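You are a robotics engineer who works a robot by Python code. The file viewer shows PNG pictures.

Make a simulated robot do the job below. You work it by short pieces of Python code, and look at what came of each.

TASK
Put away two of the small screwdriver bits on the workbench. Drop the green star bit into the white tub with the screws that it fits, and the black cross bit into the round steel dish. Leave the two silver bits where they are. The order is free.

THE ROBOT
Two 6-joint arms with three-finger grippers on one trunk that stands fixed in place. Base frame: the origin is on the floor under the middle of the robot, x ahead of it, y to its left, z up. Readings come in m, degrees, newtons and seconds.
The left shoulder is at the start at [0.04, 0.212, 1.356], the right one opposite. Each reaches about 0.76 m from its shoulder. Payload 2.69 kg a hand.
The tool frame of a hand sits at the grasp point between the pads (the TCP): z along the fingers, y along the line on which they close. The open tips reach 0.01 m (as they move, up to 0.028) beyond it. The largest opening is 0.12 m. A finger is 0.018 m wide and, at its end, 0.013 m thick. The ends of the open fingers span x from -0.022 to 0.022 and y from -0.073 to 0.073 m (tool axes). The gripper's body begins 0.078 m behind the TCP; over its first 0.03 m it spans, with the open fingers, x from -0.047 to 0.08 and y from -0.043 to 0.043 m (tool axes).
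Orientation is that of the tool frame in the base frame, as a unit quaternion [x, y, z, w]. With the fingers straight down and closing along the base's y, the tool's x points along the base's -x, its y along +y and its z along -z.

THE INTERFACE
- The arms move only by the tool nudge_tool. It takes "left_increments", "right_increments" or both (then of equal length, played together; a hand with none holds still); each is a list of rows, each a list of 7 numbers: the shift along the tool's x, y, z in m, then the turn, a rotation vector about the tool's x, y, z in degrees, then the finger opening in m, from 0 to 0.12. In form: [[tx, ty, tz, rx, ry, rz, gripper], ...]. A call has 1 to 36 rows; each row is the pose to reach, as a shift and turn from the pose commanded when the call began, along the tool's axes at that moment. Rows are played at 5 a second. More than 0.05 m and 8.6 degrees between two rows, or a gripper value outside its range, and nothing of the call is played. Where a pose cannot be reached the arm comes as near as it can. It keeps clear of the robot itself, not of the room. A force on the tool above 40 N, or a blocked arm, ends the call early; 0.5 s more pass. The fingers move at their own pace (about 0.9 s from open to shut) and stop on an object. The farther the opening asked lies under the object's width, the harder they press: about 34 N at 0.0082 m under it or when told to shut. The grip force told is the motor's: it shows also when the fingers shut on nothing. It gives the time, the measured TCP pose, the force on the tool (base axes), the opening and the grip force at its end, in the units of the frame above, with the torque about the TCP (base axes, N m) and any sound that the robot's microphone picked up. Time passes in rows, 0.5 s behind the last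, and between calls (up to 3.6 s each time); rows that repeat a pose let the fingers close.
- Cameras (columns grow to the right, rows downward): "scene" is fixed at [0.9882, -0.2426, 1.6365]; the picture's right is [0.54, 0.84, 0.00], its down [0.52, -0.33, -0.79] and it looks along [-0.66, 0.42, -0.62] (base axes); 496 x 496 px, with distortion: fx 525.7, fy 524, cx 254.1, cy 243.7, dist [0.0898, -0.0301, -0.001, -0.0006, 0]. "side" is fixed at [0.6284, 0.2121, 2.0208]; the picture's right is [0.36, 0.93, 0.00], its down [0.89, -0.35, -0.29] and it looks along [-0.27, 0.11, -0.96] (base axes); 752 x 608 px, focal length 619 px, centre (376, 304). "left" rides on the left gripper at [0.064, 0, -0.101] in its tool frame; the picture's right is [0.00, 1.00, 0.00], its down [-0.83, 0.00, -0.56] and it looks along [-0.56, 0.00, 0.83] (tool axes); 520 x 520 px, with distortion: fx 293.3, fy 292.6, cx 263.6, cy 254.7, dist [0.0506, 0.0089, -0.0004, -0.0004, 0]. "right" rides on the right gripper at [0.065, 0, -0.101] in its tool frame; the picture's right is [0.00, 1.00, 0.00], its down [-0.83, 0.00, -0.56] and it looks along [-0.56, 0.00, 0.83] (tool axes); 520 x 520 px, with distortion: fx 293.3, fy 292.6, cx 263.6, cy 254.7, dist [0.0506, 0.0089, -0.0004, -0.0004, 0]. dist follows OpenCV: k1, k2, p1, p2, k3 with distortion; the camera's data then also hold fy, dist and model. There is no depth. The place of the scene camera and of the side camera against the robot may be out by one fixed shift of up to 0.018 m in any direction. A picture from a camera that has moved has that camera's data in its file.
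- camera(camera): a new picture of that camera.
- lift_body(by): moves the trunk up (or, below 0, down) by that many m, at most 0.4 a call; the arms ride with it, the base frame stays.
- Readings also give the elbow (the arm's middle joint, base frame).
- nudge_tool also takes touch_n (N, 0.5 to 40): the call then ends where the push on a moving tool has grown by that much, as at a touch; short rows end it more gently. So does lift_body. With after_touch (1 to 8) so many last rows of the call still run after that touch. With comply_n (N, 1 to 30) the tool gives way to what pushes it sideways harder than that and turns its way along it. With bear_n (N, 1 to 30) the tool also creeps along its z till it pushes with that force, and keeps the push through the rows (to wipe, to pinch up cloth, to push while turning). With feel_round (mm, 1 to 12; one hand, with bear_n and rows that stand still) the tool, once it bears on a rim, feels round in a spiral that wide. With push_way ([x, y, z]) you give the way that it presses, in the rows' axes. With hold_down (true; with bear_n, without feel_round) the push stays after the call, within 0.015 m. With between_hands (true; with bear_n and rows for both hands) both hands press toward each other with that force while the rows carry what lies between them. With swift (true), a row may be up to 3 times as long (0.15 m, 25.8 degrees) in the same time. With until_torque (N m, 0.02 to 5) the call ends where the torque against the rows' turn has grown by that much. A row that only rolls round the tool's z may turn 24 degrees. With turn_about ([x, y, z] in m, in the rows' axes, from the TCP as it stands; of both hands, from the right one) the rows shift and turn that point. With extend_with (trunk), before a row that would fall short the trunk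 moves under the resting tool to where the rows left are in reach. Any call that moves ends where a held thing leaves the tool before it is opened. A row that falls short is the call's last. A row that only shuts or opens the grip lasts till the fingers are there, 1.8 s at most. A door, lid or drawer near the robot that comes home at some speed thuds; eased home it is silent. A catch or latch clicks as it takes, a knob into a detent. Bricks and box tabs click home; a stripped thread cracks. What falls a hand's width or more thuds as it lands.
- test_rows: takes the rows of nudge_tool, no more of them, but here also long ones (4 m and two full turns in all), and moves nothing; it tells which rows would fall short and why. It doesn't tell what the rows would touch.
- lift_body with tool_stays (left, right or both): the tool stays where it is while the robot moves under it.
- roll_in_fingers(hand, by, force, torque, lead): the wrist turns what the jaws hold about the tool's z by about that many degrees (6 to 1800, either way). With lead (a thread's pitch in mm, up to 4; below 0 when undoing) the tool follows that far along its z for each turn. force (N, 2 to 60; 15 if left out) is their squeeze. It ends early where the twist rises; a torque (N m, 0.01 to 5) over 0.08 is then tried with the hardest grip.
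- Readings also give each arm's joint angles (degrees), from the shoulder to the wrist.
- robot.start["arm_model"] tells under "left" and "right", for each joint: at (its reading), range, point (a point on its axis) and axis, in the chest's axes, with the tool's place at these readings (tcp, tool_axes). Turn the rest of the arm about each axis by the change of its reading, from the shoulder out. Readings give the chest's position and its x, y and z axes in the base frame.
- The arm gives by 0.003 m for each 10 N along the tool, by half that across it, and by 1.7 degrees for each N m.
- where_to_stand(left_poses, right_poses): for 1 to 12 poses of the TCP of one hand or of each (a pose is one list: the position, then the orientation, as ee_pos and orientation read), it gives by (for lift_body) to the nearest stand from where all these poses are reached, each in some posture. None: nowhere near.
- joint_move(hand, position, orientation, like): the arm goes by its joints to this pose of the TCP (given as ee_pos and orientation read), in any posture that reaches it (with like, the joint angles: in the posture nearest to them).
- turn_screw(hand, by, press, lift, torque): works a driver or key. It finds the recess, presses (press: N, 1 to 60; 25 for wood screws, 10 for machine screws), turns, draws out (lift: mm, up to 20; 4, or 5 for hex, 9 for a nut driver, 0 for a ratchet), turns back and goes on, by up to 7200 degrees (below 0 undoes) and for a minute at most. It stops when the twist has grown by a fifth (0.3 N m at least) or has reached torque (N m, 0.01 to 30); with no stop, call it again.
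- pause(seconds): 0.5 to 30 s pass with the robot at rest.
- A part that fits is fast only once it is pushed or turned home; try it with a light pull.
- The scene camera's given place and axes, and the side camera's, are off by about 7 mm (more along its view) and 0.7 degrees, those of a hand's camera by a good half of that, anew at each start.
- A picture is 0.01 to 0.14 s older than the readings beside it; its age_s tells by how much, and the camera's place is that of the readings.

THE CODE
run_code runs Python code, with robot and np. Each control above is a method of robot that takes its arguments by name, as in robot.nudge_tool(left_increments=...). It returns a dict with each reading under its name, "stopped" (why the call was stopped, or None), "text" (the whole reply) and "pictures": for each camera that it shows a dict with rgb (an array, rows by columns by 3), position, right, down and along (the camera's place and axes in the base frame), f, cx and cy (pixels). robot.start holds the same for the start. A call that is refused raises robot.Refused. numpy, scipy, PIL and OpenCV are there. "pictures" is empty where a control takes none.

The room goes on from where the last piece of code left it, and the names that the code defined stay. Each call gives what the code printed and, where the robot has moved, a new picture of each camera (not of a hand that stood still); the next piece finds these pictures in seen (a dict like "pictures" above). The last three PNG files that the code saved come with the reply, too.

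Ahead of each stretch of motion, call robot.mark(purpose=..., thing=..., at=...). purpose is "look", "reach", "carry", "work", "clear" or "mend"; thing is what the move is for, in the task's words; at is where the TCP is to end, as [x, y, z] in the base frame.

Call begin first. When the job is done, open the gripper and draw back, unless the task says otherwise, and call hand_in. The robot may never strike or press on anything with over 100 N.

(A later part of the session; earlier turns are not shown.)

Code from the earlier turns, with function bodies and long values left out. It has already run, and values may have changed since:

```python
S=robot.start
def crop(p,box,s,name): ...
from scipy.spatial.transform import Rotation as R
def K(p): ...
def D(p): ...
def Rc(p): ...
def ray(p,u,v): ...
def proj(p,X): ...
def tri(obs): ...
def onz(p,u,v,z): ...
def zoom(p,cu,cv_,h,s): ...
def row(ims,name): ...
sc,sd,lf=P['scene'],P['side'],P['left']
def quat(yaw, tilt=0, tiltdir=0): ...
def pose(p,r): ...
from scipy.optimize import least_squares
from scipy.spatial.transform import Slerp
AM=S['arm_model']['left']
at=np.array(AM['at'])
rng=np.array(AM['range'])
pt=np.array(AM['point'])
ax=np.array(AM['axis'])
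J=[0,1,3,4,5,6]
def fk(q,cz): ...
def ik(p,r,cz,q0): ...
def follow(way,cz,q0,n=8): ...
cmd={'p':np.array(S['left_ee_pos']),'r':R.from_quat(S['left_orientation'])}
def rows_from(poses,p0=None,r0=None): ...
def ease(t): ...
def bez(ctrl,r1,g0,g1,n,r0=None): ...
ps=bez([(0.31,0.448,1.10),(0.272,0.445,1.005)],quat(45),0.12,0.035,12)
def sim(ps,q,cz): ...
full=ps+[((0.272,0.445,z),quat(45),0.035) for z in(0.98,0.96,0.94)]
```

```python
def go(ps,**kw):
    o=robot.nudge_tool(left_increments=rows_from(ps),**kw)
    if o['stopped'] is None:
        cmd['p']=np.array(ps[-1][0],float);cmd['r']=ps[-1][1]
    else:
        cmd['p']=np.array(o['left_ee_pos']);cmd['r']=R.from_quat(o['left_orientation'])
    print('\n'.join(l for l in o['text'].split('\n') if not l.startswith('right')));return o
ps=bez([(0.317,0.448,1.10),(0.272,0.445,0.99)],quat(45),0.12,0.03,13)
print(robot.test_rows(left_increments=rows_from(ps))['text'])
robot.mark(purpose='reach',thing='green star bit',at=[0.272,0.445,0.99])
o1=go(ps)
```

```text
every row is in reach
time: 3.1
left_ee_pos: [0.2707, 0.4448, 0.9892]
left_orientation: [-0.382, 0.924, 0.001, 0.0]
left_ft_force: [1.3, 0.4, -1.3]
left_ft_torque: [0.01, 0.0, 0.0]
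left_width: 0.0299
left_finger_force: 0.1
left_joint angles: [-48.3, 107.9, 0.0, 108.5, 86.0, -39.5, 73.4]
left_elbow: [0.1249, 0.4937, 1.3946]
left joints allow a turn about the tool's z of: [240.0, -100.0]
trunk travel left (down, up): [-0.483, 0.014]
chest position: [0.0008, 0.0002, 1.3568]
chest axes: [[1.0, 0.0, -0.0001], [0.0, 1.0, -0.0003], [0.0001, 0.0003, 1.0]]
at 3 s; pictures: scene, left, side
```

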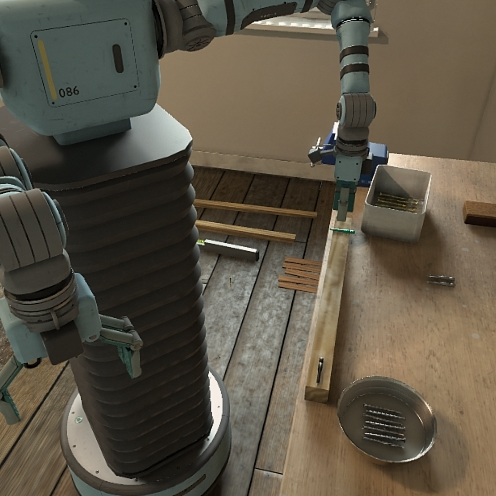

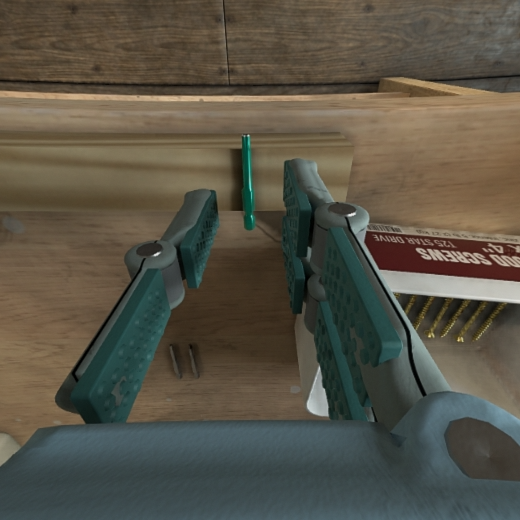

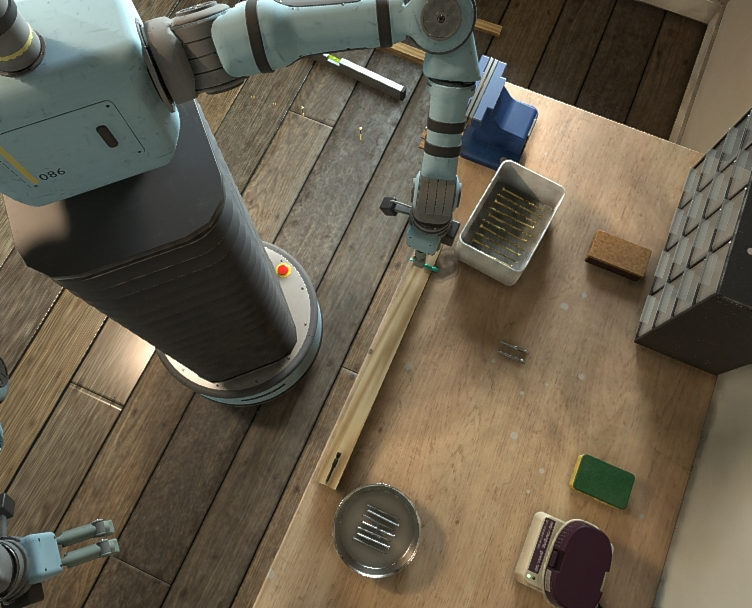

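```python
P1=dict(seen); l1=P1['left']
print({k:v for k,v in l1.items() if k!='rgb'})
zoom(l1,250,220,100,5).save('a.png')
row([zoom(P1['scene'],345,210,35,10),zoom(P1['side'],426,245,35,10)],'b.png')
row([zoom(lf,70,270,70,5),zoom(lf,440,265,100,4)],'c.png')
```

```text
{'position': array([0.2262, 0.3989, 1.0905]), 'right': array([-0.7035,  0.7107,  0.0022]), 'down': array([0.592 , 0.5842, 0.5553]), 'along': array([ 0.3934,  0.3919, -0.8317]), 'f': 293.3, 'cx': 263.6, 'cy': 254.7, 'fy': 292.6, 'dist': array([ 0.0506,  0.0089, -0.0004, -0.0004,  0.    ]), 'model': 'radial', 'age_s': 0.047}
at 3 s; pictures: a.png, b.png, c.png
```

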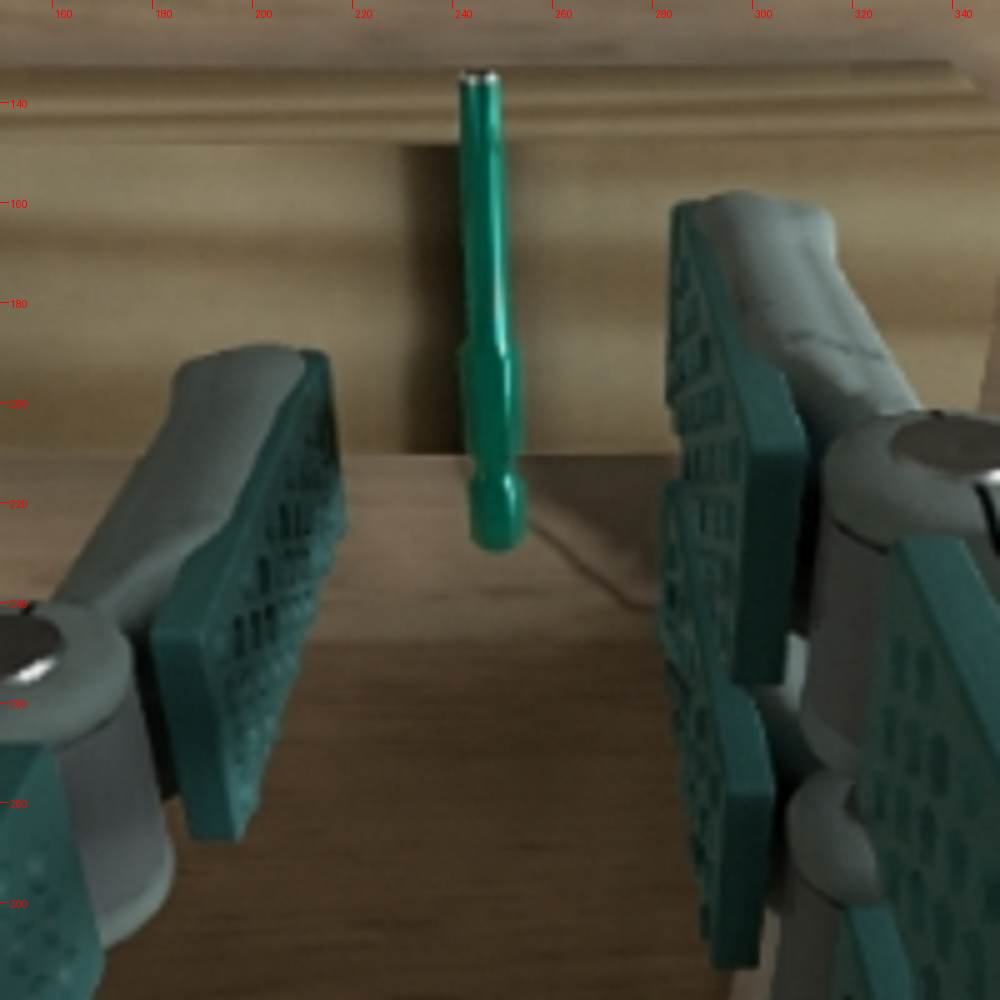

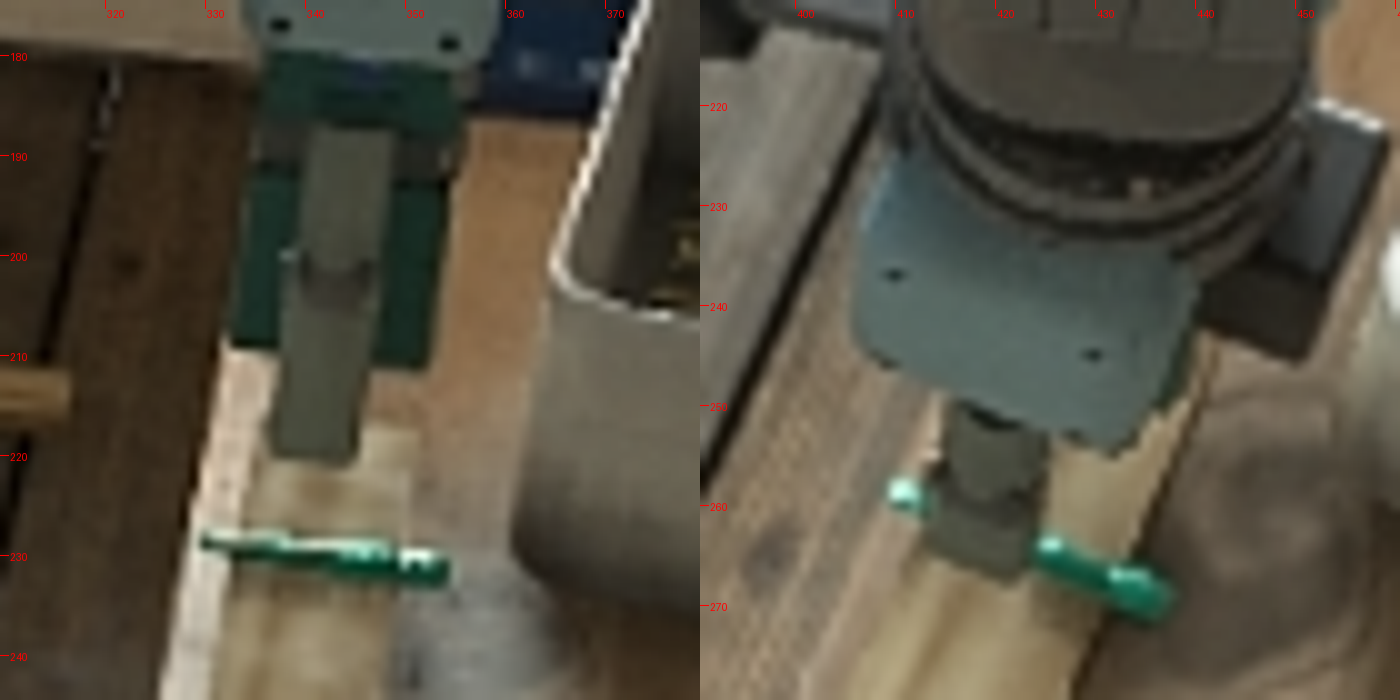

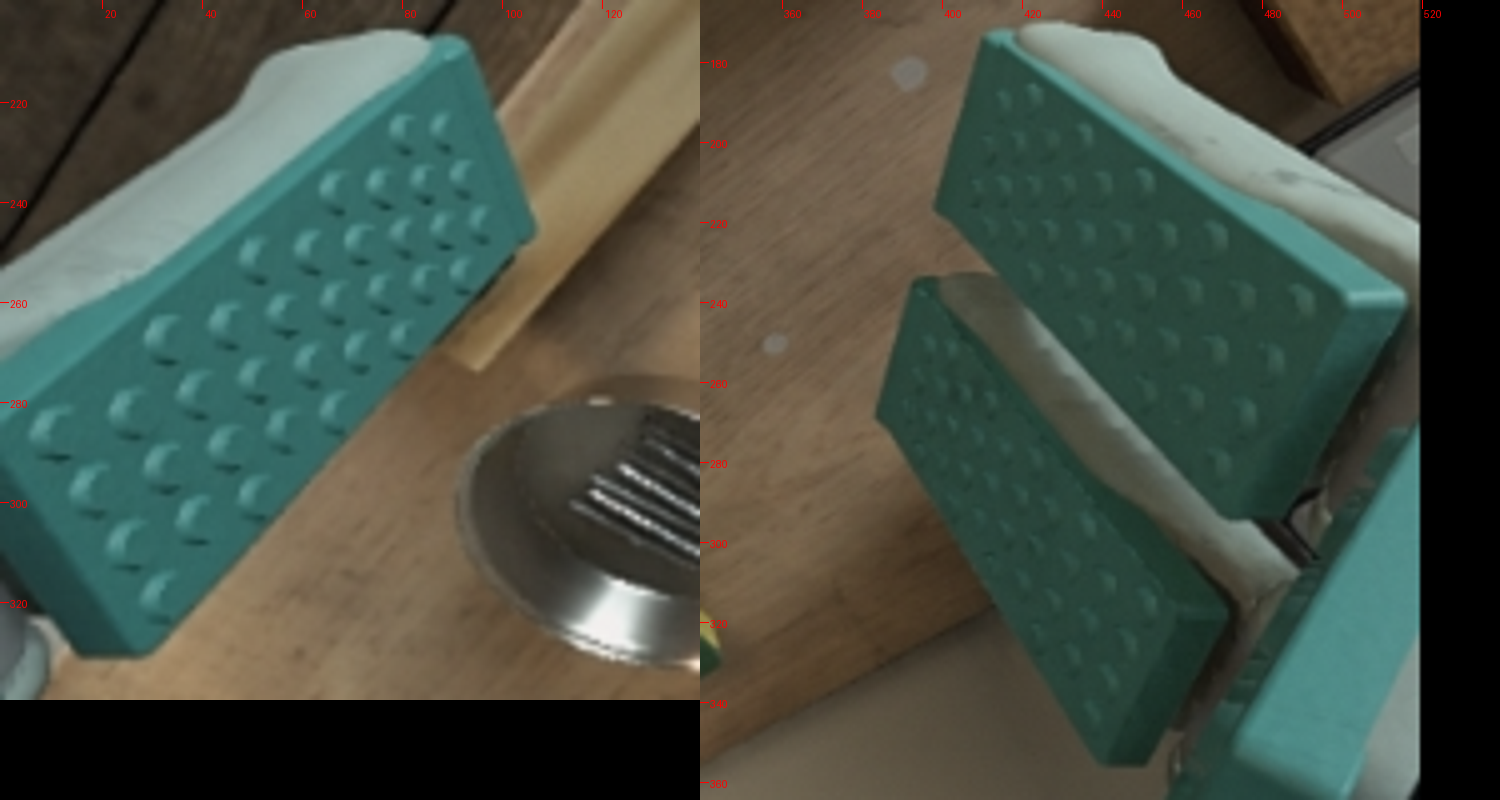

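```python
row([zoom(l1,185,360,30,8),zoom(lf,310,210,24,10),zoom(sd,513,352,24,10)],'a.png')
row([zoom(l1,345,180,60,5),zoom(lf,280,30,30,10),zoom(sc,441,281,20,10)],'b.png')
def tool(o): return np.array(o['left_ee_pos']),R.from_quat(o['left_orientation'])
views={'sc':(sc,'sc'),'sd':(sd,'sd'),'l0':(lf,'h'),'l1':(l1,'h')}
T={'l0':tool(S),'l1':tool(o1)}
# known: view, tool pose key, x,y, z-key, u,v
known=[('l0','l0',0.009,-0.06,'z0',92.5,207.5),('l0','l0',-0.009,-0.06,'z0',107,246),('l0','l0',0.022,0.06,'z0',410.5,173),('l0','l0',0.004,0.06,'z0',398,217),('l0','l0',-0.004,0.06,'z0',392.5,235),('l0','l0',-0.022,0.06,'z0',383.5,268),
('l1','l1',0.009,-0.015,'z1',215,190),('l1','l1',-0.009,-0.015,'z1',219,223),('l1','l1',0.022,0.015,'z1',284,160.5),('l1','l1',0.004,0.015,'z1',283,199),('l1','l1',-0.004,0.015,'z1',282.5,216),('l1','l1',-0.022,0.015,'z1',281,246),
('sc','l1',0.022,0.015,'z1',332,209),('sc','l1',-0.022,0.015,'z1',352.3,211.3),('sc','l1',0,-0.027,'z1',340.7,220.7)]
obs={
'g_tip':[('sc',329.7,228.4),('sd',409.5,258.2),('l0',232.7,46.2),('l1',245.5,135)],
'g_end':[('sc',354.3,231.2),('sd',437.2,269.9),('l0',266.4,86.5),('l1',249.2,227.5)],
'k_tip':[('sc',317.2,384),('sd',325.6,483.3)],
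'k_end':[('sc',321,357.3),('sd',339,451.8)],
'bat_nr':[('sc',328.2,389.8),('sd',335.3,489.7),('l0',95.3,273.8)],
'bat_nl':[('sc',305.5,385.3),('sd',316,480.5)],
'bat_fr':[('sc',351,217.5),('sd',442.7,241.3),('l0',294.5,33)],
'dish_c':[('sc',386.5,418.5),('sd',376,530),('l0',129.5,306)],
'spot1':[('sc',475,335.5),('sd',513.5,435),('l0',273.5,272.5)],
'spot3':[('sc',464,305.5),('sd',521.3,392.5),('l0',298,245.7)],
'spot4':[('sc',426.5,288.3),('sd',493,360.3),('l0',287,210.3)],
}
def adj(p,c):
    q=dict(p);M=Rc(p);q['position']=np.array(p['position'])+M.T@c[:3]
    M2=R.from_rotvec(c[3:]).as_matrix()@M;q['right'],q['down'],q['along']=M2;return q
def bundle(verbose=True):
    names=list(obs);X0=[tri([(views[v][0],a,b) for v,a,b in obs[n]])[0] for n in names]
    def un(x): return {'sc':x[:6],'sd':x[6:12],'h':x[12:18]},{'z0':x[18],'z1':x[19]},x[20:].reshape(-1,3)
    def f(x):
        C,Z,X=un(x);V={k:adj(p,C[c]) for k,(p,c) in views.items()};r=[]
        for v,t,a,b,z,u,w in known: r+=list((proj(V[v],T[t][0]+T[t][1].apply([a,b,Z[z]]))[0]-[u,w])/(1.5 if v[0]=='l' else .5))
        for n,Xi in zip(names,X):
            for v,u,w in obs[n]: r+=list((proj(V[v],Xi)[0]-[u,w])/(2 if n=='dish_c' else .7))
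        for k,s,a in(('sc',.01,.7),('sd',.01,.7),('h',.003,.4)): r+=list(C[k][:3]/s)+list(C[k][3:]/np.radians(a))
        r+=[(Z['z0']-.01)/.0007,(Z['z1']-.027)/.002]
        return np.array(r)
    s=least_squares(f,np.r_[np.zeros(18),.01,.027,np.ravel(X0)],x_scale=0.01)
    C,Z,X=un(s.x);sig=np.sqrt(np.diag(np.linalg.inv(s.jac.T@s.jac)))
    print('rms',np.sqrt(np.mean(s.fun**2)),'max',abs(s.fun).max(),Z)
    for k in C: print(k,(C[k][:3]*1000).round(1),np.degrees(C[k][3:]).round(2))
    for i,n in enumerate(names): print(n,X[i].round(4),(sig[20+3*i:23+3*i]*1000).round(1))
    return C,Z,dict(zip(names,X))
C,Z,X=bundle()
```

```text
rms 0.555415761250647 max 2.359603110160672 {'z0': np.float64(0.00990553043236876), 'z1': np.float64(0.026189338260842528)}
sc [-0.8 -1.6  1.9] [-0.02  0.04  0.19]
sd [-1.1 -1.2 -5. ] [ 0.02 -0.05 -0.05]
h [7.  3.  7.1] [ 0.46  0.12 -0.14]
g_tip [0.2573 0.4266 0.9224] [0.5 0.5 2. ]
g_end [0.2971 0.4661 0.9213] [0.7 0.7 1.6]
k_tip [0.5852 0.1359 0.9222] [2.2 2.3 3.7]
k_end [0.5444 0.1757 0.9218] [2.1 2.1 3.6]
bat_nr [0.6008 0.1471 0.9168] [2.  2.1 2.7]
bat_nl [0.5742 0.1214 0.9164] [2.2 2.3 3.7]
bat_fr [0.2456 0.4996 0.9174] [0.9 1.  2.5]
dish_c [0.6876 0.1888 0.9159] [3.  3.  4.4]
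spot1 [0.6291 0.4801 0.8795] [2.  1.9 2.9]
spot3 [0.5643 0.5265 0.8798] [1.7 1.7 2.8]
spot4 [0.4895 0.5026 0.8796] [1.4 1.5 2.6]
at 3 s; pictures: a.png, b.png
```

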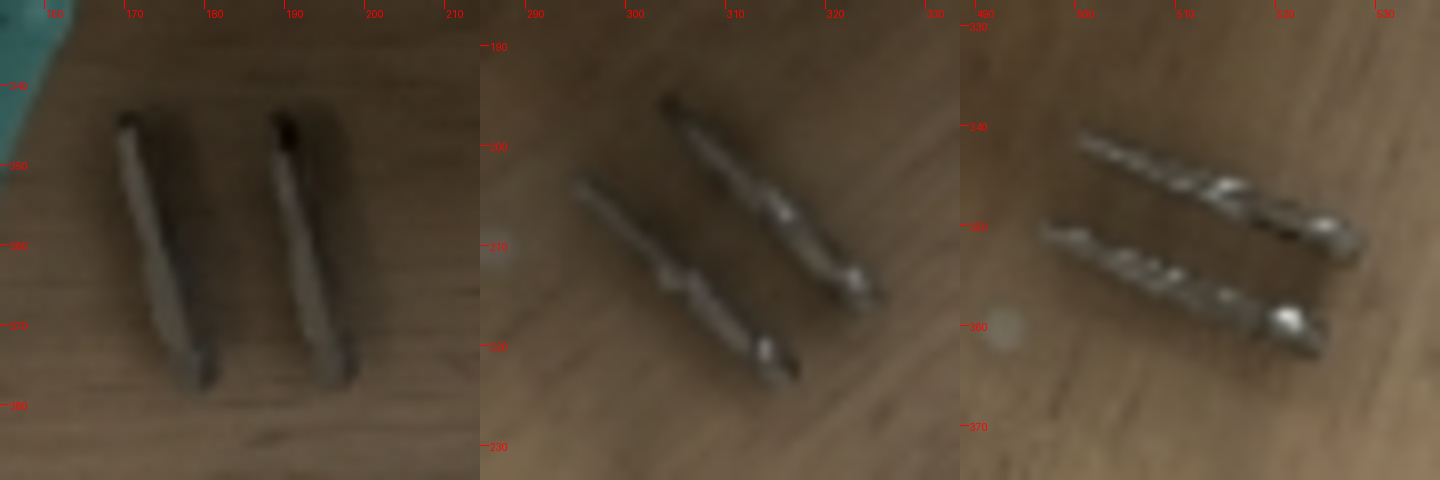

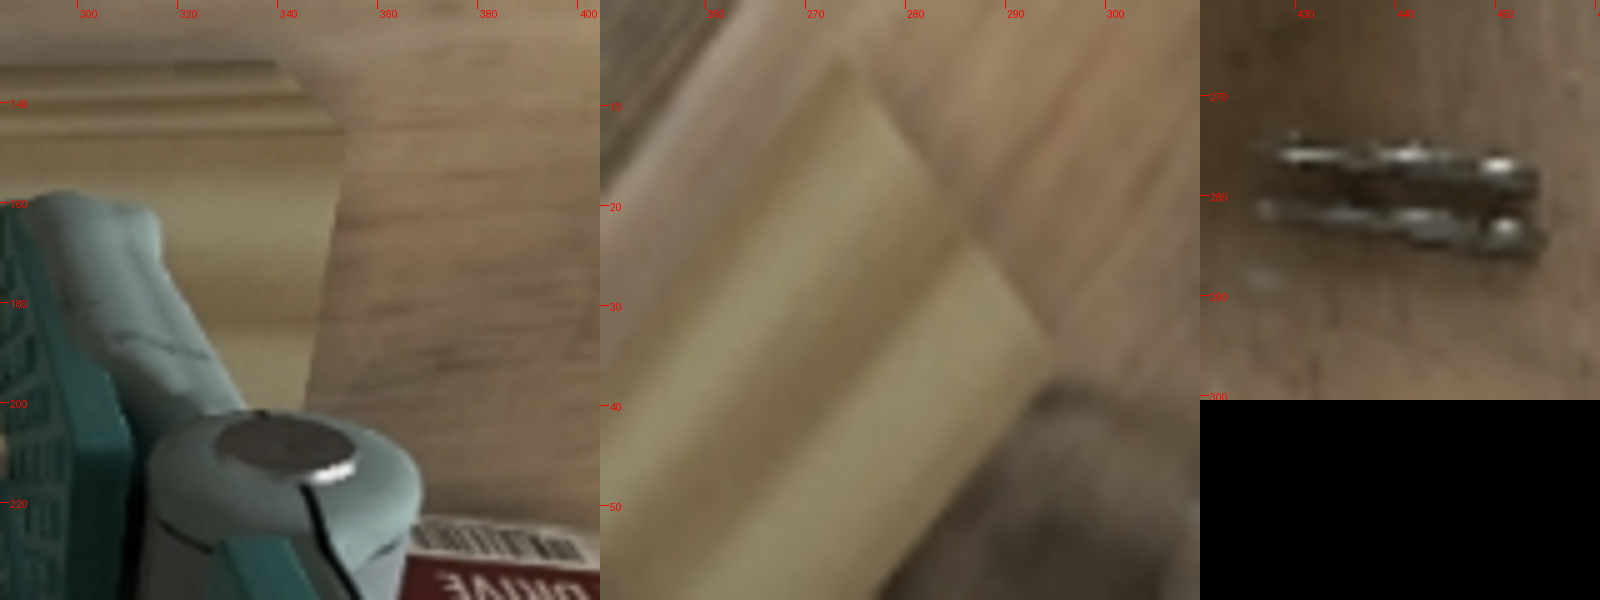

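```python
obs.update({'s1_tip':[('sc',426.3,281),('sd',496.8,350.2),('l0',295,203.3),('l1',170.3,344.3)],
's1_end':[('sc',454.7,284.7),('sd',524.3,361.7),('l0',316,223),('l1',179.3,377.3)],
's2_tip':[('sc',426,275),('sd',500.3,341),('l0',304,195.5),('l1',189.7,344.3)],
's2_end':[('sc',454.3,278.3),('sd',528.3,352.3),('l0',324.8,215.7),('l1',196.8,377)],
'bat_fl':[('l0',273.7,4.5),('l1',354,145.7),('sd',425.5,234.3)]})
C,Z,X=bundle()
gc=(X['g_tip']+X['g_end'])/2;d=X['g_end']-X['g_tip'];print(gc,np.degrees(np.arctan2(d[1],d[0])),np.linalg.norm(d))
print(T['l1'][1].inv().apply(gc-T['l1'][0]))
ps=bez([(gc[0],gc[1],0.975),(gc[0],gc[1],0.944)],quat(45),0.03,0.022,6)
print(robot.test_rows(left_increments=rows_from(ps))['text'])
sim(ps,np.array(o1['left_joint angles']),1.3568)
```

```text
rms 0.4980160215112878 max 2.3530267973721877 {'z0': np.float64(0.009897156596826516), 'z1': np.float64(0.026251628504998407)}
sc [ 0.6 -2.   2.3] [-0.01  0.1   0.12]
sd [-2.1 -2.2 -3.9] [ 0.08 -0.1  -0.02]
h [7.  3.1 7.1] [ 0.43  0.12 -0.14]
g_tip [0.2572 0.4265 0.9223] [0.4 0.4 1.9]
g_end [0.297  0.466  0.9212] [0.6 0.6 1.6]
k_tip [0.585  0.1361 0.9222] [2.1 1.9 3.6]
k_end [0.5443 0.1759 0.9218] [1.9 1.8 3.5]
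bat_nr [0.6005 0.1473 0.9168] [1.9 1.7 2.4]
bat_nl [0.574  0.1216 0.9164] [2.1 1.9 3.6]
bat_fr [0.2455 0.4997 0.917 ] [0.8 1.  2.5]
dish_c [0.6873 0.189  0.9158] [2.9 2.7 4.2]
spot1 [0.6289 0.4801 0.8792] [1.7 1.7 2.4]
spot3 [0.5641 0.5265 0.8795] [1.5 1.6 2.3]
spot4 [0.4893 0.5026 0.8793] [1.2 1.4 2.3]
s1_tip [0.4747 0.5163 0.8817] [1.2 1.1 1.5]
s1_end [0.5139 0.5561 0.8827] [1.3 1.3 1.5]
s2_tip [0.4607 0.5307 0.8817] [1.1 1.1 1.5]
s2_end [0.4999 0.5706 0.8825] [1.3 1.3 1.5]
bat_fl [0.2206 0.4747 0.915 ] [0.4 1.  2.7]
[0.27712396 0.44629163 0.92177564] 44.780335666518745 0.05607133236767188
[-0.00555036 -0.00360473  0.06742207]
left hand would fall short: row 6 (row 6: joint 1 at its end (1 is at the shoulder); short by 0.003 m and 0.0 degrees; another posture of the arm reaches the last pose; with extend_with the robot looks for a place from which the rows are in reach)
[0.273 0.445 0.988] [-50. 109.   0. 108.  87. -38.  73.] 0.0
[0.274 0.446 0.981] [-53. 112.   0. 107.  89. -34.  73.] 0.0
[0.276 0.446 0.971] [-58. 115.   0. 105.  90. -29.  74.] 0.0
[0.277 0.446 0.959] [-62. 118.   0. 103.  92. -24.  74.] 0.0
[0.277 0.446 0.949] [-66. 121.   0. 101.  94. -20.  74.] 0.5
[0.277 0.446 0.944] [-66. 120.   0. 102.  92. -20.  75.] 4.4
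at 3 s; pictures: scene, side
```

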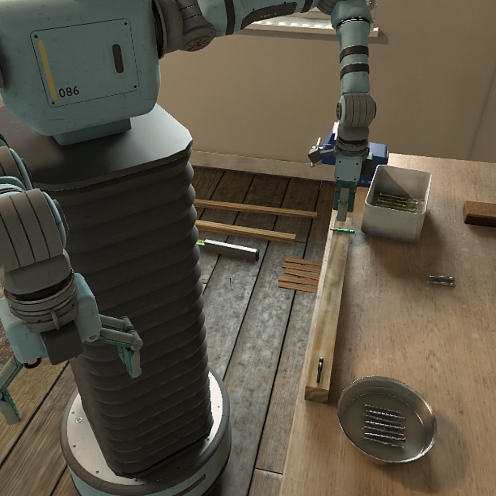

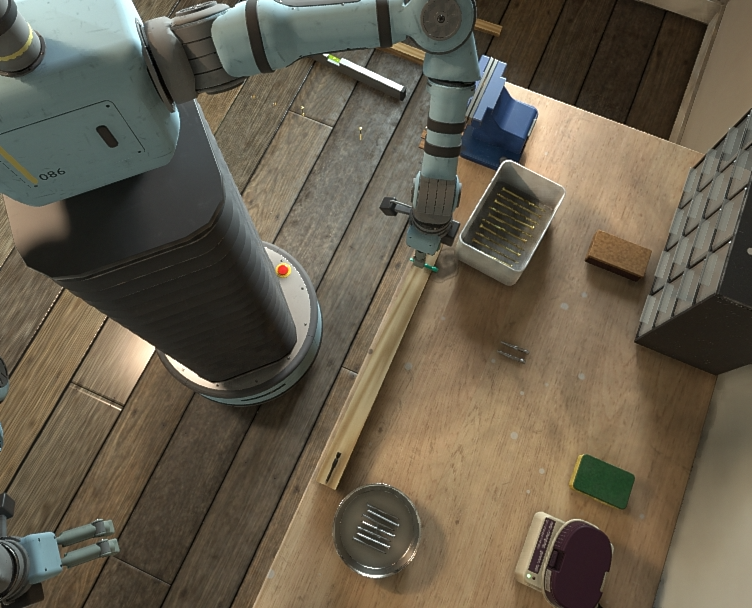

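```python
robot.mark(purpose='reach',thing='green star bit',at=[0.2775,0.4467,0.944])
o=robot.lift_body(by=-0.02)
print(o['left_ee_pos'],o['chest position'],o['stopped'])
cmd['p']=cmd['p']+[0,0,o['chest position'][2]-o1['chest position'][2]]
print(cmd['p'])
g=np.array([0.2778,0.4467]);p0=cmd['p'][:2].copy()
ps=[(np.r_[p0+(g-p0)*w,z],quat(45),0.016) for w,z in[(.4,.967),(.8,.963),(1,.959),(1,.9545),(1,.951),(1,.9485),(1,.947),(1,.946),(1,.945),(1,.944),(1,.943),(1,.942),(1,.941)]]
t=robot.test_rows(left_increments=rows_from(ps))['text'];print(t)
if t.startswith('every'): o2=go(ps,touch_n=2.5)
```

```text
[0.271, 0.4459, 0.9696] [-0.0006, -0.0005, 1.3363] None
[0.272  0.445  0.9695]
every row is in reach
time: 6.6
left_ee_pos: [0.2779, 0.444, 0.9454]
left_orientation: [-0.382, 0.924, 0.001, -0.001]
left_ft_force: [0.1, 0.4, 0.5]
left_ft_torque: [-0.02, -0.04, 0.01]
left_width: 0.0159
left_finger_force: 0.1
left_joint angles: [-60.1, 117.4, 0.0, 104.1, 91.3, -26.4, 74.2]
left_elbow: [0.1711, 0.4713, 1.3843]
left joints allow a turn about the tool's z of: [240.0, -100.0]
trunk travel left (down, up): [-0.463, 0.034]
chest position: [-0.0003, -0.0005, 1.3364]
chest axes: [[1.0, 0.0, -0.0003], [0.0, 1.0, -0.0002], [0.0003, 0.0002, 1.0]]
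stopped in row 10 (left hand): the force on the tool changed by as much as was asked; the commanded pose now lies on the row's line, as far along as the tool got
at 7 s; pictures: scene, right, left, side
```

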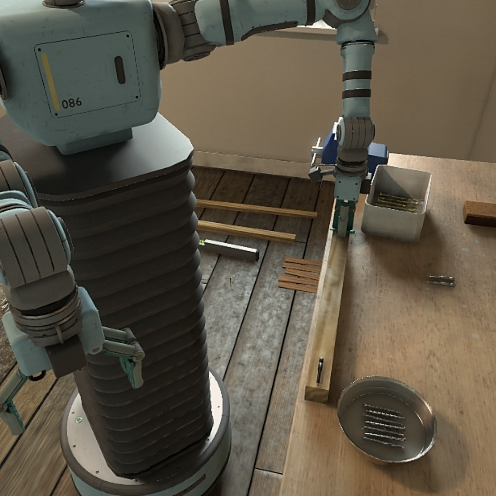

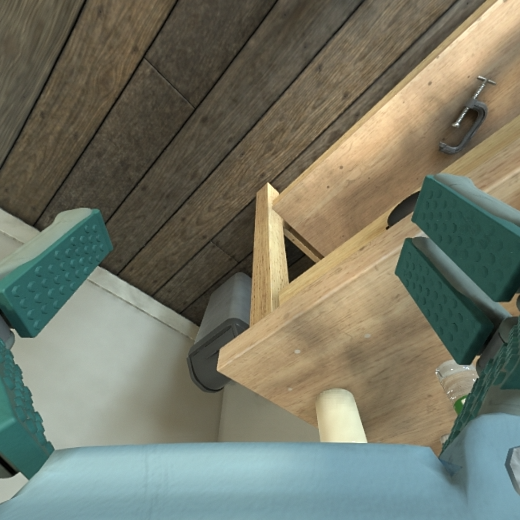

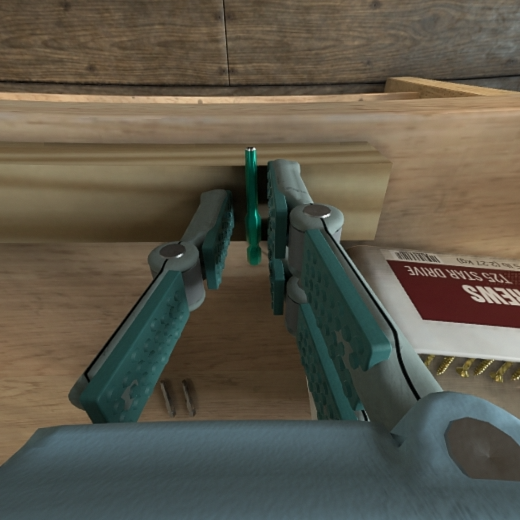

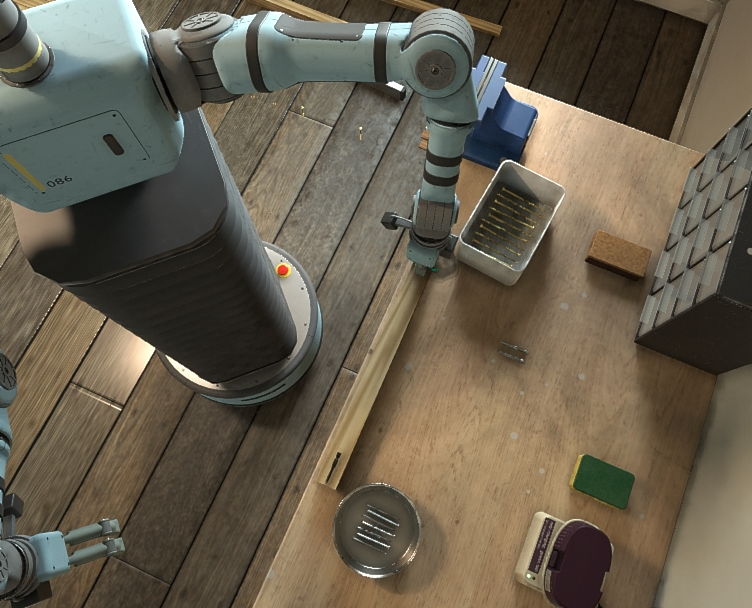

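```python
P2=dict(seen)
cmd['p']=np.array([0.2778,0.4467,0.9452]);cmd['r']=quat(45)
robot.mark(purpose='reach',thing='green star bit',at=[0.278,0.446,0.945])
o3=go([(cmd['p'],cmd['r'],0.0)])
l3=o3['pictures'].get('left') or robot.camera(camera='left')['pictures']['left']
row([zoom(P2['left'],252,215,75,5),zoom(l3,252,215,75,5)],'a.png')
```

```text
time: 7.4
left_ee_pos: [0.2762, 0.4461, 0.946]
left_orientation: [-0.382, 0.924, 0.001, -0.001]
left_ft_force: [0.1, -0.9, 0.3]
left_mean force: [0.01, 0.17, 0.32]
left_ft_torque: [0.01, -0.02, 0.02]
left_width: 0.007
left_finger_force: 34.2
left_joint angles: [-60.0, 117.1, 0.0, 104.1, 91.1, -26.5, 74.1]
left_elbow: [0.1718, 0.4745, 1.3785]
left joints allow a turn about the tool's z of: [240.0, -100.0]
trunk travel left (down, up): [-0.463, 0.034]
chest position: [-0.0004, -0.0006, 1.3364]
chest axes: [[1.0, 0.0, -0.0002], [0.0, 1.0, -0.0002], [0.0002, 0.0002, 1.0]]
at 7 s; pictures: scene, left, side, a.png
```

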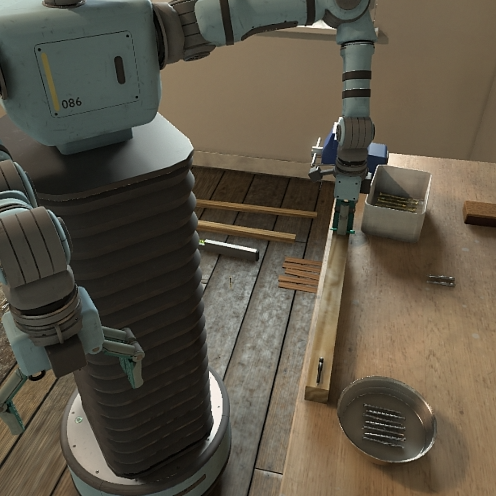

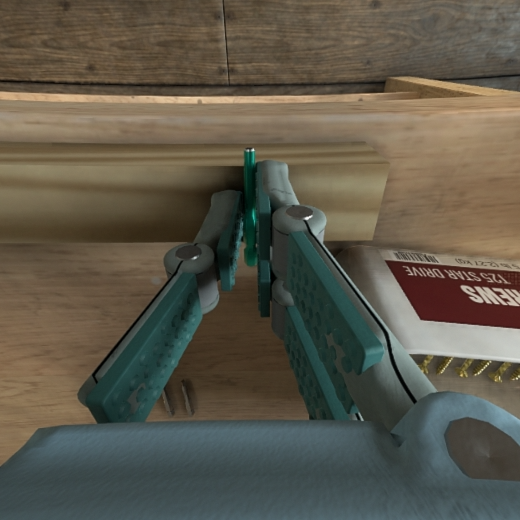

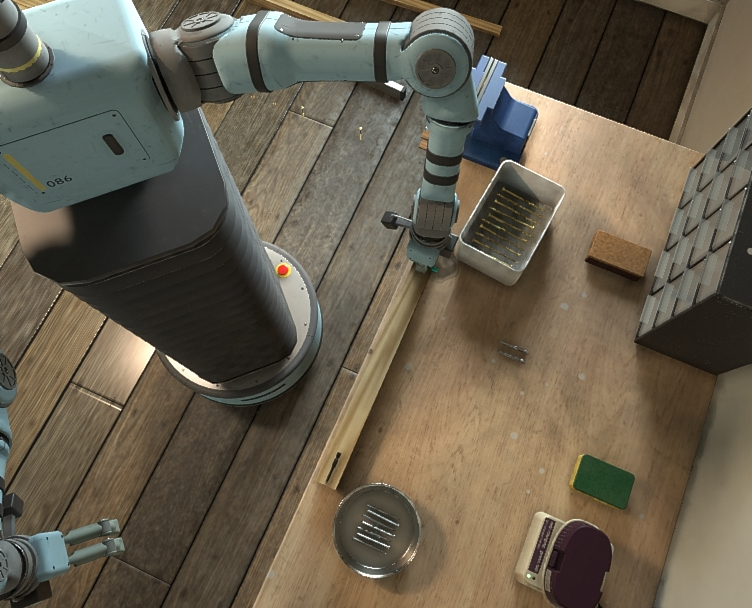

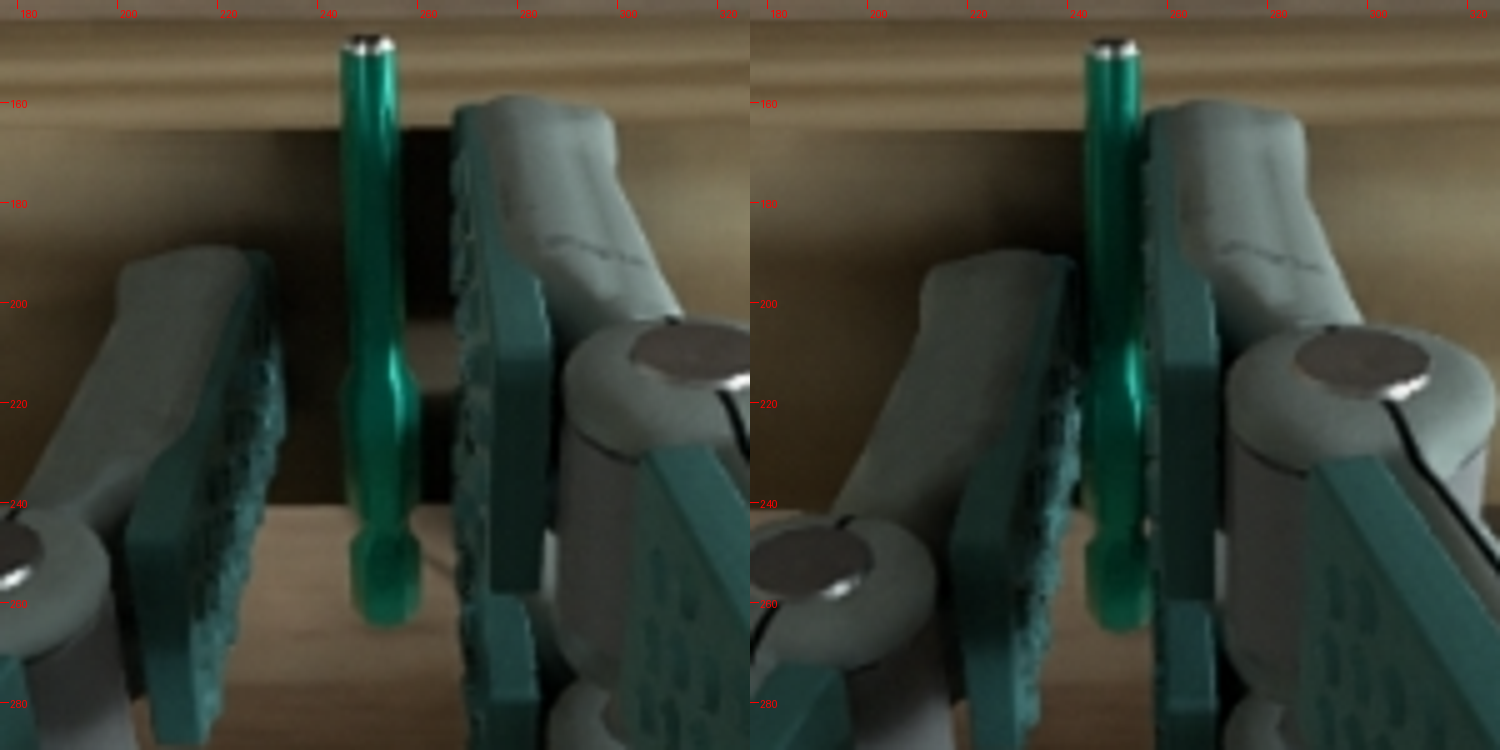

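```python
scA,sdA=adj(sc,C['sc']),adj(sd,C['sd'])
cs=[tri([(scA,*a),(sdA,*b)]) for a,b in[((365.3,203),(459.5,237)),((424,212.5),(520,270)),((431,173),(564,189)),((377,165),(506,160.5))]]
for c in cs: print(c[0].round(3),c[1])
tc=np.mean([c[0] for c in cs],0);print(tc)
from scipy.interpolate import PchipInterpolator
def spline(way,n,gs=None):
    # way: list of (p, r, g); smooth course from the commanded pose
    pts=np.array([cmd['p']]+[w[0] for w in way],float)
    rv=np.array([[0,0,0]]+[(cmd['r'].inv()*w[1]).as_rotvec() for w in way])
    g=np.array([way[0][2] if gs is None else gs]+[w[2] for w in way])
    s=np.r_[0,np.cumsum(np.maximum(np.linalg.norm(np.diff(pts,axis=0),axis=1),0.25*np.linalg.norm(np.diff(rv,axis=0),axis=1)))]
    f=PchipInterpolator(s,np.c_[pts,rv,g]);out=[]
    for i in range(1,n+1):
        t=i/n;v=f(s[-1]*(0.3*t+0.7*ease(t)));out.append((v[:3],cmd['r']*R.from_rotvec(v[3:6]),float(np.clip(v[6],0,.12))))
    return out
ps=spline([((0.281,0.448,0.98),quat(45),0),((0.295,0.485,1.025),quat(43,3,130),0),((0.298,0.555,1.032),quat(40,7,130),0),((0.274,0.615,1.005),quat(38,10,130),0),((0.268,0.622,0.94),quat(38,10,130),0)],15)
print(robot.test_rows(left_increments=rows_from(ps))['text'])
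qt=sim(ps,np.array(o3['left_joint angles']),1.3364)
```

```text
[0.265 0.52  0.962] [0.0002, 0.0002]
[0.367 0.596 0.967] [0.0016, 0.0016]
[0.248 0.746 0.961] [0.0018, 0.0018]
[0.149 0.667 0.961] [0.003, 0.003]
[0.25721553 0.63252711 0.96253042]
left hand would fall short: row 13, 14, 15 (row 13: joint 1 at its end (1 is at the shoulder); short by 0.004 m and 0.0 degrees; another posture of the arm reaches the last pose; with extend_with the robot looks for a place from which the rows are in reach)
[0.278 0.447 0.955] [-57. 115.   0. 105.  91. -30.  73.] 0.0
[0.28  0.447 0.968] [-51. 112.   0. 106.  91. -36.  71.] 0.0
[0.282 0.449 0.984] [-45. 108.   0. 107.  90. -43.  70.] 0.0
[0.287 0.459 1.004] [-38. 105.   0. 106.  91. -50.  66.] 0.0
[0.294 0.477 1.022] [-35. 105.   0. 103.  94. -55.  60.] 0.0
[0.296 0.498 1.028] [-35. 106.   0.  98.  97. -56.  54.] 0.0
[0.297 0.526 1.031] [-37. 108.   0.  92. 101. -56.  46.] 0.0
[0.298 0.554 1.032] [-41. 110.   0.  85. 107. -55.  38.] 0.0
[0.292 0.581 1.027] [-45. 110.   0.  79. 111. -54.  31.] 0.0
[0.28  0.606 1.016] [-50. 110.   0.  73. 114. -52.  24.] 0.0
[0.273 0.616 1.002] [-56. 111.   0.  70. 119. -48.  20.] 0.0
[0.271 0.619 0.985] [-62. 113.   0.  67. 126. -44.  16.] 0.0
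[0.269 0.621 0.967] [-66. 114.   0.  67. 128. -40.  16.] 5.1
[0.268 0.622 0.951] [-66. 112.   0.  70. 124. -36.  19.] 14.5
[0.268 0.622 0.94 ] [-66. 111.   0.  72. 121. -34.  21.] 21.3
at 7 s; pictures: scene, side
```

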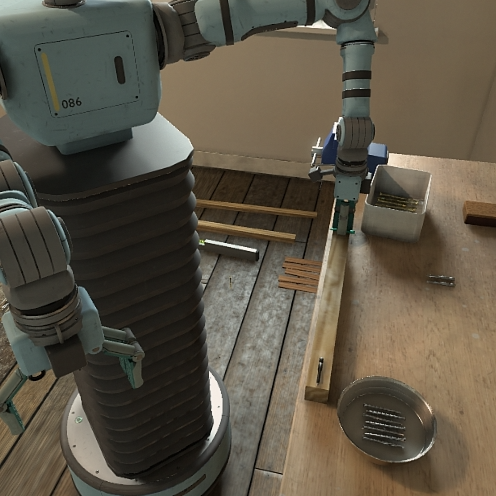

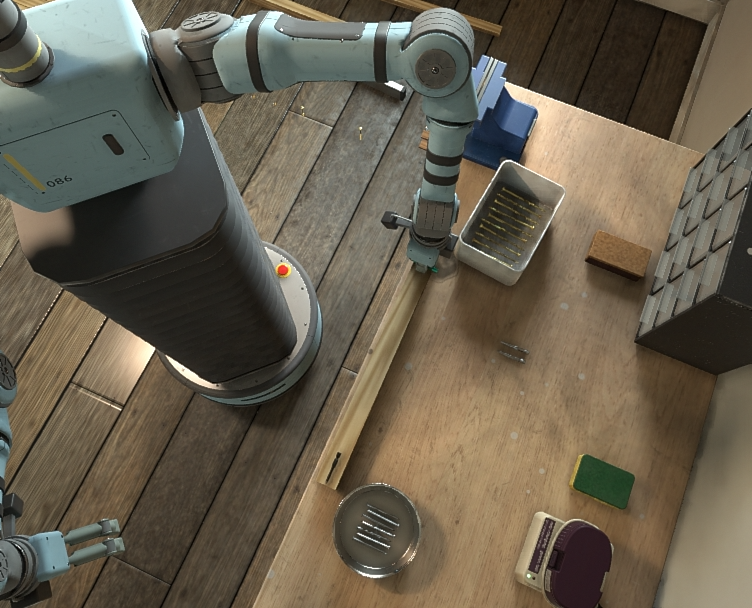

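```python
for lean,hd in((0,130),(3,130)):
    ps=spline([((0.281,0.448,0.98),quat(45),0),((0.297,0.485,1.022),quat(43,2,hd),0),((0.299,0.555,1.026),quat(40,3,hd),0),((0.272,0.612,1.0),quat(38,lean,hd),0),((0.266,0.621,0.94),quat(38,lean,hd),0)],15)
    print(robot.test_rows(left_increments=rows_from(ps))['text'])
    qt=sim(ps,np.array(o3['left_joint angles']),1.3364)
```

```text
left hand would fall short: row 14, 15 (row 14: joint 1 at its end (1 is at the shoulder); short by 0.017 m and 0.0 degrees; another posture of the arm reaches the last pose; with extend_with the robot looks for a place from which the rows are in reach)
[0.278 0.447 0.954] [-57. 115.   0. 105.  91. -30.  73.] 0.0
[0.279 0.447 0.968] [-51. 112.   0. 106.  90. -35.  71.] 0.0
[0.282 0.449 0.983] [-45. 108.   0. 107.  90. -42.  70.] 0.0
[0.288 0.458 1.002] [-39. 106.   0. 106.  92. -49.  66.] 0.0
[0.295 0.476 1.019] [-36. 105.   0. 102.  95. -53.  59.] 0.0
[0.298 0.497 1.023] [-35. 105.   0.  98.  98. -55.  53.] 0.0
[0.299 0.524 1.025] [-36. 105.   0.  91. 102. -55.  44.] 0.0
[0.299 0.551 1.026] [-40. 107.   0.  84. 108. -54.  35.] 0.0
[0.293 0.577 1.022] [-42. 106.   0.  77. 113. -54.  25.] 0.0
[0.28  0.6   1.012] [-45. 104.   0.  71. 119. -52.  15.] 0.0
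[0.272 0.612 0.999] [-52. 105.   0.  66. 128. -49.   7.] 0.0
[0.269 0.617 0.984] [-60. 108.   0.  63. 139. -45.   1.] 0.0
[0.267 0.62  0.966] [-66. 110.   0.  62. 145. -41.  -3.] 3.7
[0.266 0.621 0.951] [-66. 108.   0.  65. 142. -37.  -1.] 12.3
[0.266 0.621 0.94 ] [-66. 107.   0.  67. 140. -35.   0.] 18.5
left hand would fall short: row 14, 15 (row 14: joint 1 at its end (1 is at the shoulder); short by 0.016 m and 0.0 degrees; another posture of the arm reaches the last pose; with extend_with the robot looks for a place from which the rows are in reach)
[0.278 0.447 0.954] [-57. 115.   0. 105.  91. -30.  73.] 0.0
[0.279 0.447 0.968] [-51. 112.   0. 106.  90. -35.  71.] 0.0
[0.282 0.449 0.983] [-45. 108.   0. 107.  90. -42.  70.] 0.0
[0.288 0.458 1.002] [-39. 106.   0. 106.  92. -49.  66.] 0.0
[0.295 0.476 1.019] [-36. 105.   0. 102.  95. -53.  59.] 0.0
[0.298 0.497 1.023] [-35. 105.   0.  98.  98. -55.  53.] 0.0
[0.299 0.524 1.025] [-36. 105.   0.  91. 102. -55.  44.] 0.0
[0.299 0.551 1.026] [-40. 107.   0.  84. 108. -54.  35.] 0.0
[0.293 0.577 1.022] [-43. 107.   0.  78. 113. -53.  26.] 0.0
[0.28  0.6   1.012] [-46. 106.   0.  72. 118. -52.  18.] 0.0
[0.272 0.612 0.999] [-52. 107.   0.  68. 124. -49.  12.] 0.0
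[0.269 0.617 0.984] [-60. 109.   0.  65. 134. -45.   6.] 0.0
[0.267 0.62  0.966] [-66. 111.   0.  64. 140. -41.   2.] 3.3
[0.266 0.621 0.951] [-66. 109.   0.  66. 137. -37.   5.] 12.1
[0.266 0.621 0.94 ] [-66. 109.   0.  68. 134. -34.   7.] 18.3
at 7 s; pictures: scene, side
```

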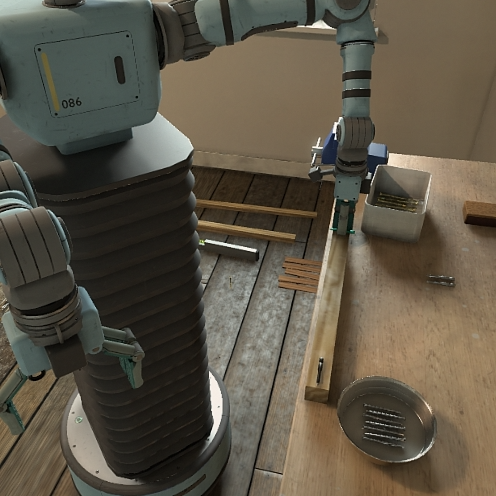

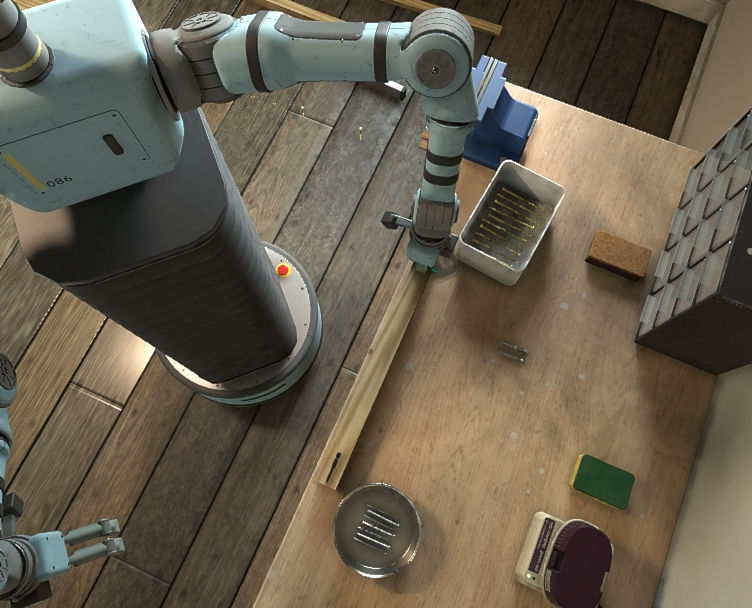

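```python
rt=quat(38,10,130)
ps=spline([((0.281,0.448,0.98),quat(45),0),((0.295,0.485,1.022),quat(43,3,130),0),((0.293,0.555,1.03),quat(40,7,130),0),((0.268,0.62,1.03),rt,0)],11)
print(robot.test_rows(left_increments=rows_from(ps))['text'])
qt=sim(ps,np.array(o3['left_joint angles']),1.3364)
cz=1.3364-0.09
print('out');qo=sim([((0.268+0.1*(z-.94),0.62-0.12*(z-.94),z),rt,0) for z in(0.96,0.98,1.0,1.02,1.04)],qt,cz)
print('black')
for l in(0,3,6):
    qb=sim([((0.565,0.156,z),quat(-45,l,-45),0) for z in(0.945,0.97,1.0)],[60,-4,0,48,3,-101,-41],cz)
qb,_=ik(np.array((0.565,0.156,1.0)),quat(-45),cz,qb)
for t in np.linspace(0,1,11):
    p,r,js=fk(qo+(qb-qo)*t,cz);print(p.round(3),r.apply([0,0,1]).round(2),js[3].round(2))
```

```text
every row is in reach
[0.278 0.447 0.956] [-56. 115.   0. 105.  91. -31.  72.] 0.0
[0.28  0.448 0.973] [-49. 111.   0. 107.  90. -38.  71.] 0.0
[0.284 0.452 0.992] [-42. 107.   0. 107.  90. -46.  68.] 0.0
[0.292 0.47  1.014] [-37. 106.   0. 104.  94. -52.  62.] 0.0
[0.295 0.493 1.024] [-36. 106.   0.  99.  96. -55.  56.] 0.0
[0.294 0.521 1.028] [-36. 106.   0.  94.  99. -57.  48.] 0.0
[0.293 0.55  1.03 ] [-39. 108.   0.  87. 103. -56.  40.] 0.0
[0.289 0.575 1.03 ] [-42. 108.   0.  81. 107. -56.  33.] 0.0
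[0.281 0.595 1.03 ] [-42. 107.   0.  77. 108. -57.  29.] 0.0
[0.273 0.611 1.03 ] [-42. 106.   0.  74. 107. -58.  25.] 0.0
[0.268 0.62  1.03 ] [-42. 105.   0.  72. 108. -58.  23.] 0.0
out
[0.27  0.618 0.96 ] [-34. 102.   0.  74. 102. -65.  25.] 0.0
[0.272 0.615 0.98 ] [-26. 100.   0.  75.  97. -72.  26.] 0.0
[0.274 0.613 1.   ] [-19.  98.   0.  77.  94. -78.  26.] 0.0
[0.276 0.61  1.02 ] [-14.  98.   0.  77.  92. -83.  27.] 0.0
[0.278 0.608 1.04 ] [-11.  99.   0.  78.  93. -86.  27.] 0.0
black
[0.565 0.156 0.945] [ 72.  -6.   0.  21.  -2. -93. -39.] 0.0
[0.565 0.156 0.97 ] [ 72.  -6.   0.  27.  -2. -99. -39.] 0.0
[0.565 0.156 1.   ] [  73.   -6.    0.   31.   -2. -104.  -39.] 0.0
[0.565 0.156 0.945] [ 65.  -5.   0.  35.  -0. -98. -40.] 0.0
[0.565 0.156 0.97 ] [  67.   -5.    0.   38.   -0. -102.  -40.] 0.0
[0.565 0.156 1.   ] [  69.   -6.    0.   40.   -0. -107.  -40.] 0.0
[0.565 0.156 0.945] [  62.   -5.    0.   43.    2. -100.  -41.] 0.0
[0.565 0.156 0.97 ] [  63.   -5.    0.   45.    2. -104.  -40.] 0.0
[0.565 0.156 1.   ] [  66.   -5.    0.   47.    2. -108.  -40.] 0.0
[0.278 0.608 1.04 ] [-0.11  0.13 -0.98] [0.08 0.5  1.29]
[0.278 0.625 1.008] [-0.04  0.1  -0.99] [0.07 0.5  1.24]
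[0.288 0.625 0.968] [ 0.    0.06 -1.  ] [0.07 0.5  1.19]
[0.309 0.606 0.926] [ 0.03  0.01 -1.  ] [0.09 0.48 1.15]
[0.343 0.57  0.89 ] [ 0.04 -0.05 -1.  ] [0.13 0.46 1.11]
[0.386 0.518 0.865] [ 0.04 -0.11 -0.99] [0.17 0.42 1.09]
[0.434 0.453 0.858] [ 0.02 -0.16 -0.99] [0.21 0.38 1.08]
[0.481 0.38  0.869] [-0.   -0.18 -0.98] [0.26 0.34 1.09]
[0.521 0.304 0.898] [-0.03 -0.16 -0.99] [0.29 0.29 1.11]
[0.55  0.228 0.944] [-0.03 -0.1  -0.99] [0.32 0.23 1.15]
[0.565 0.156 1.   ] [ 0. -0. -1.] [0.33 0.18 1.19]
at 7 s; pictures: scene, side
```

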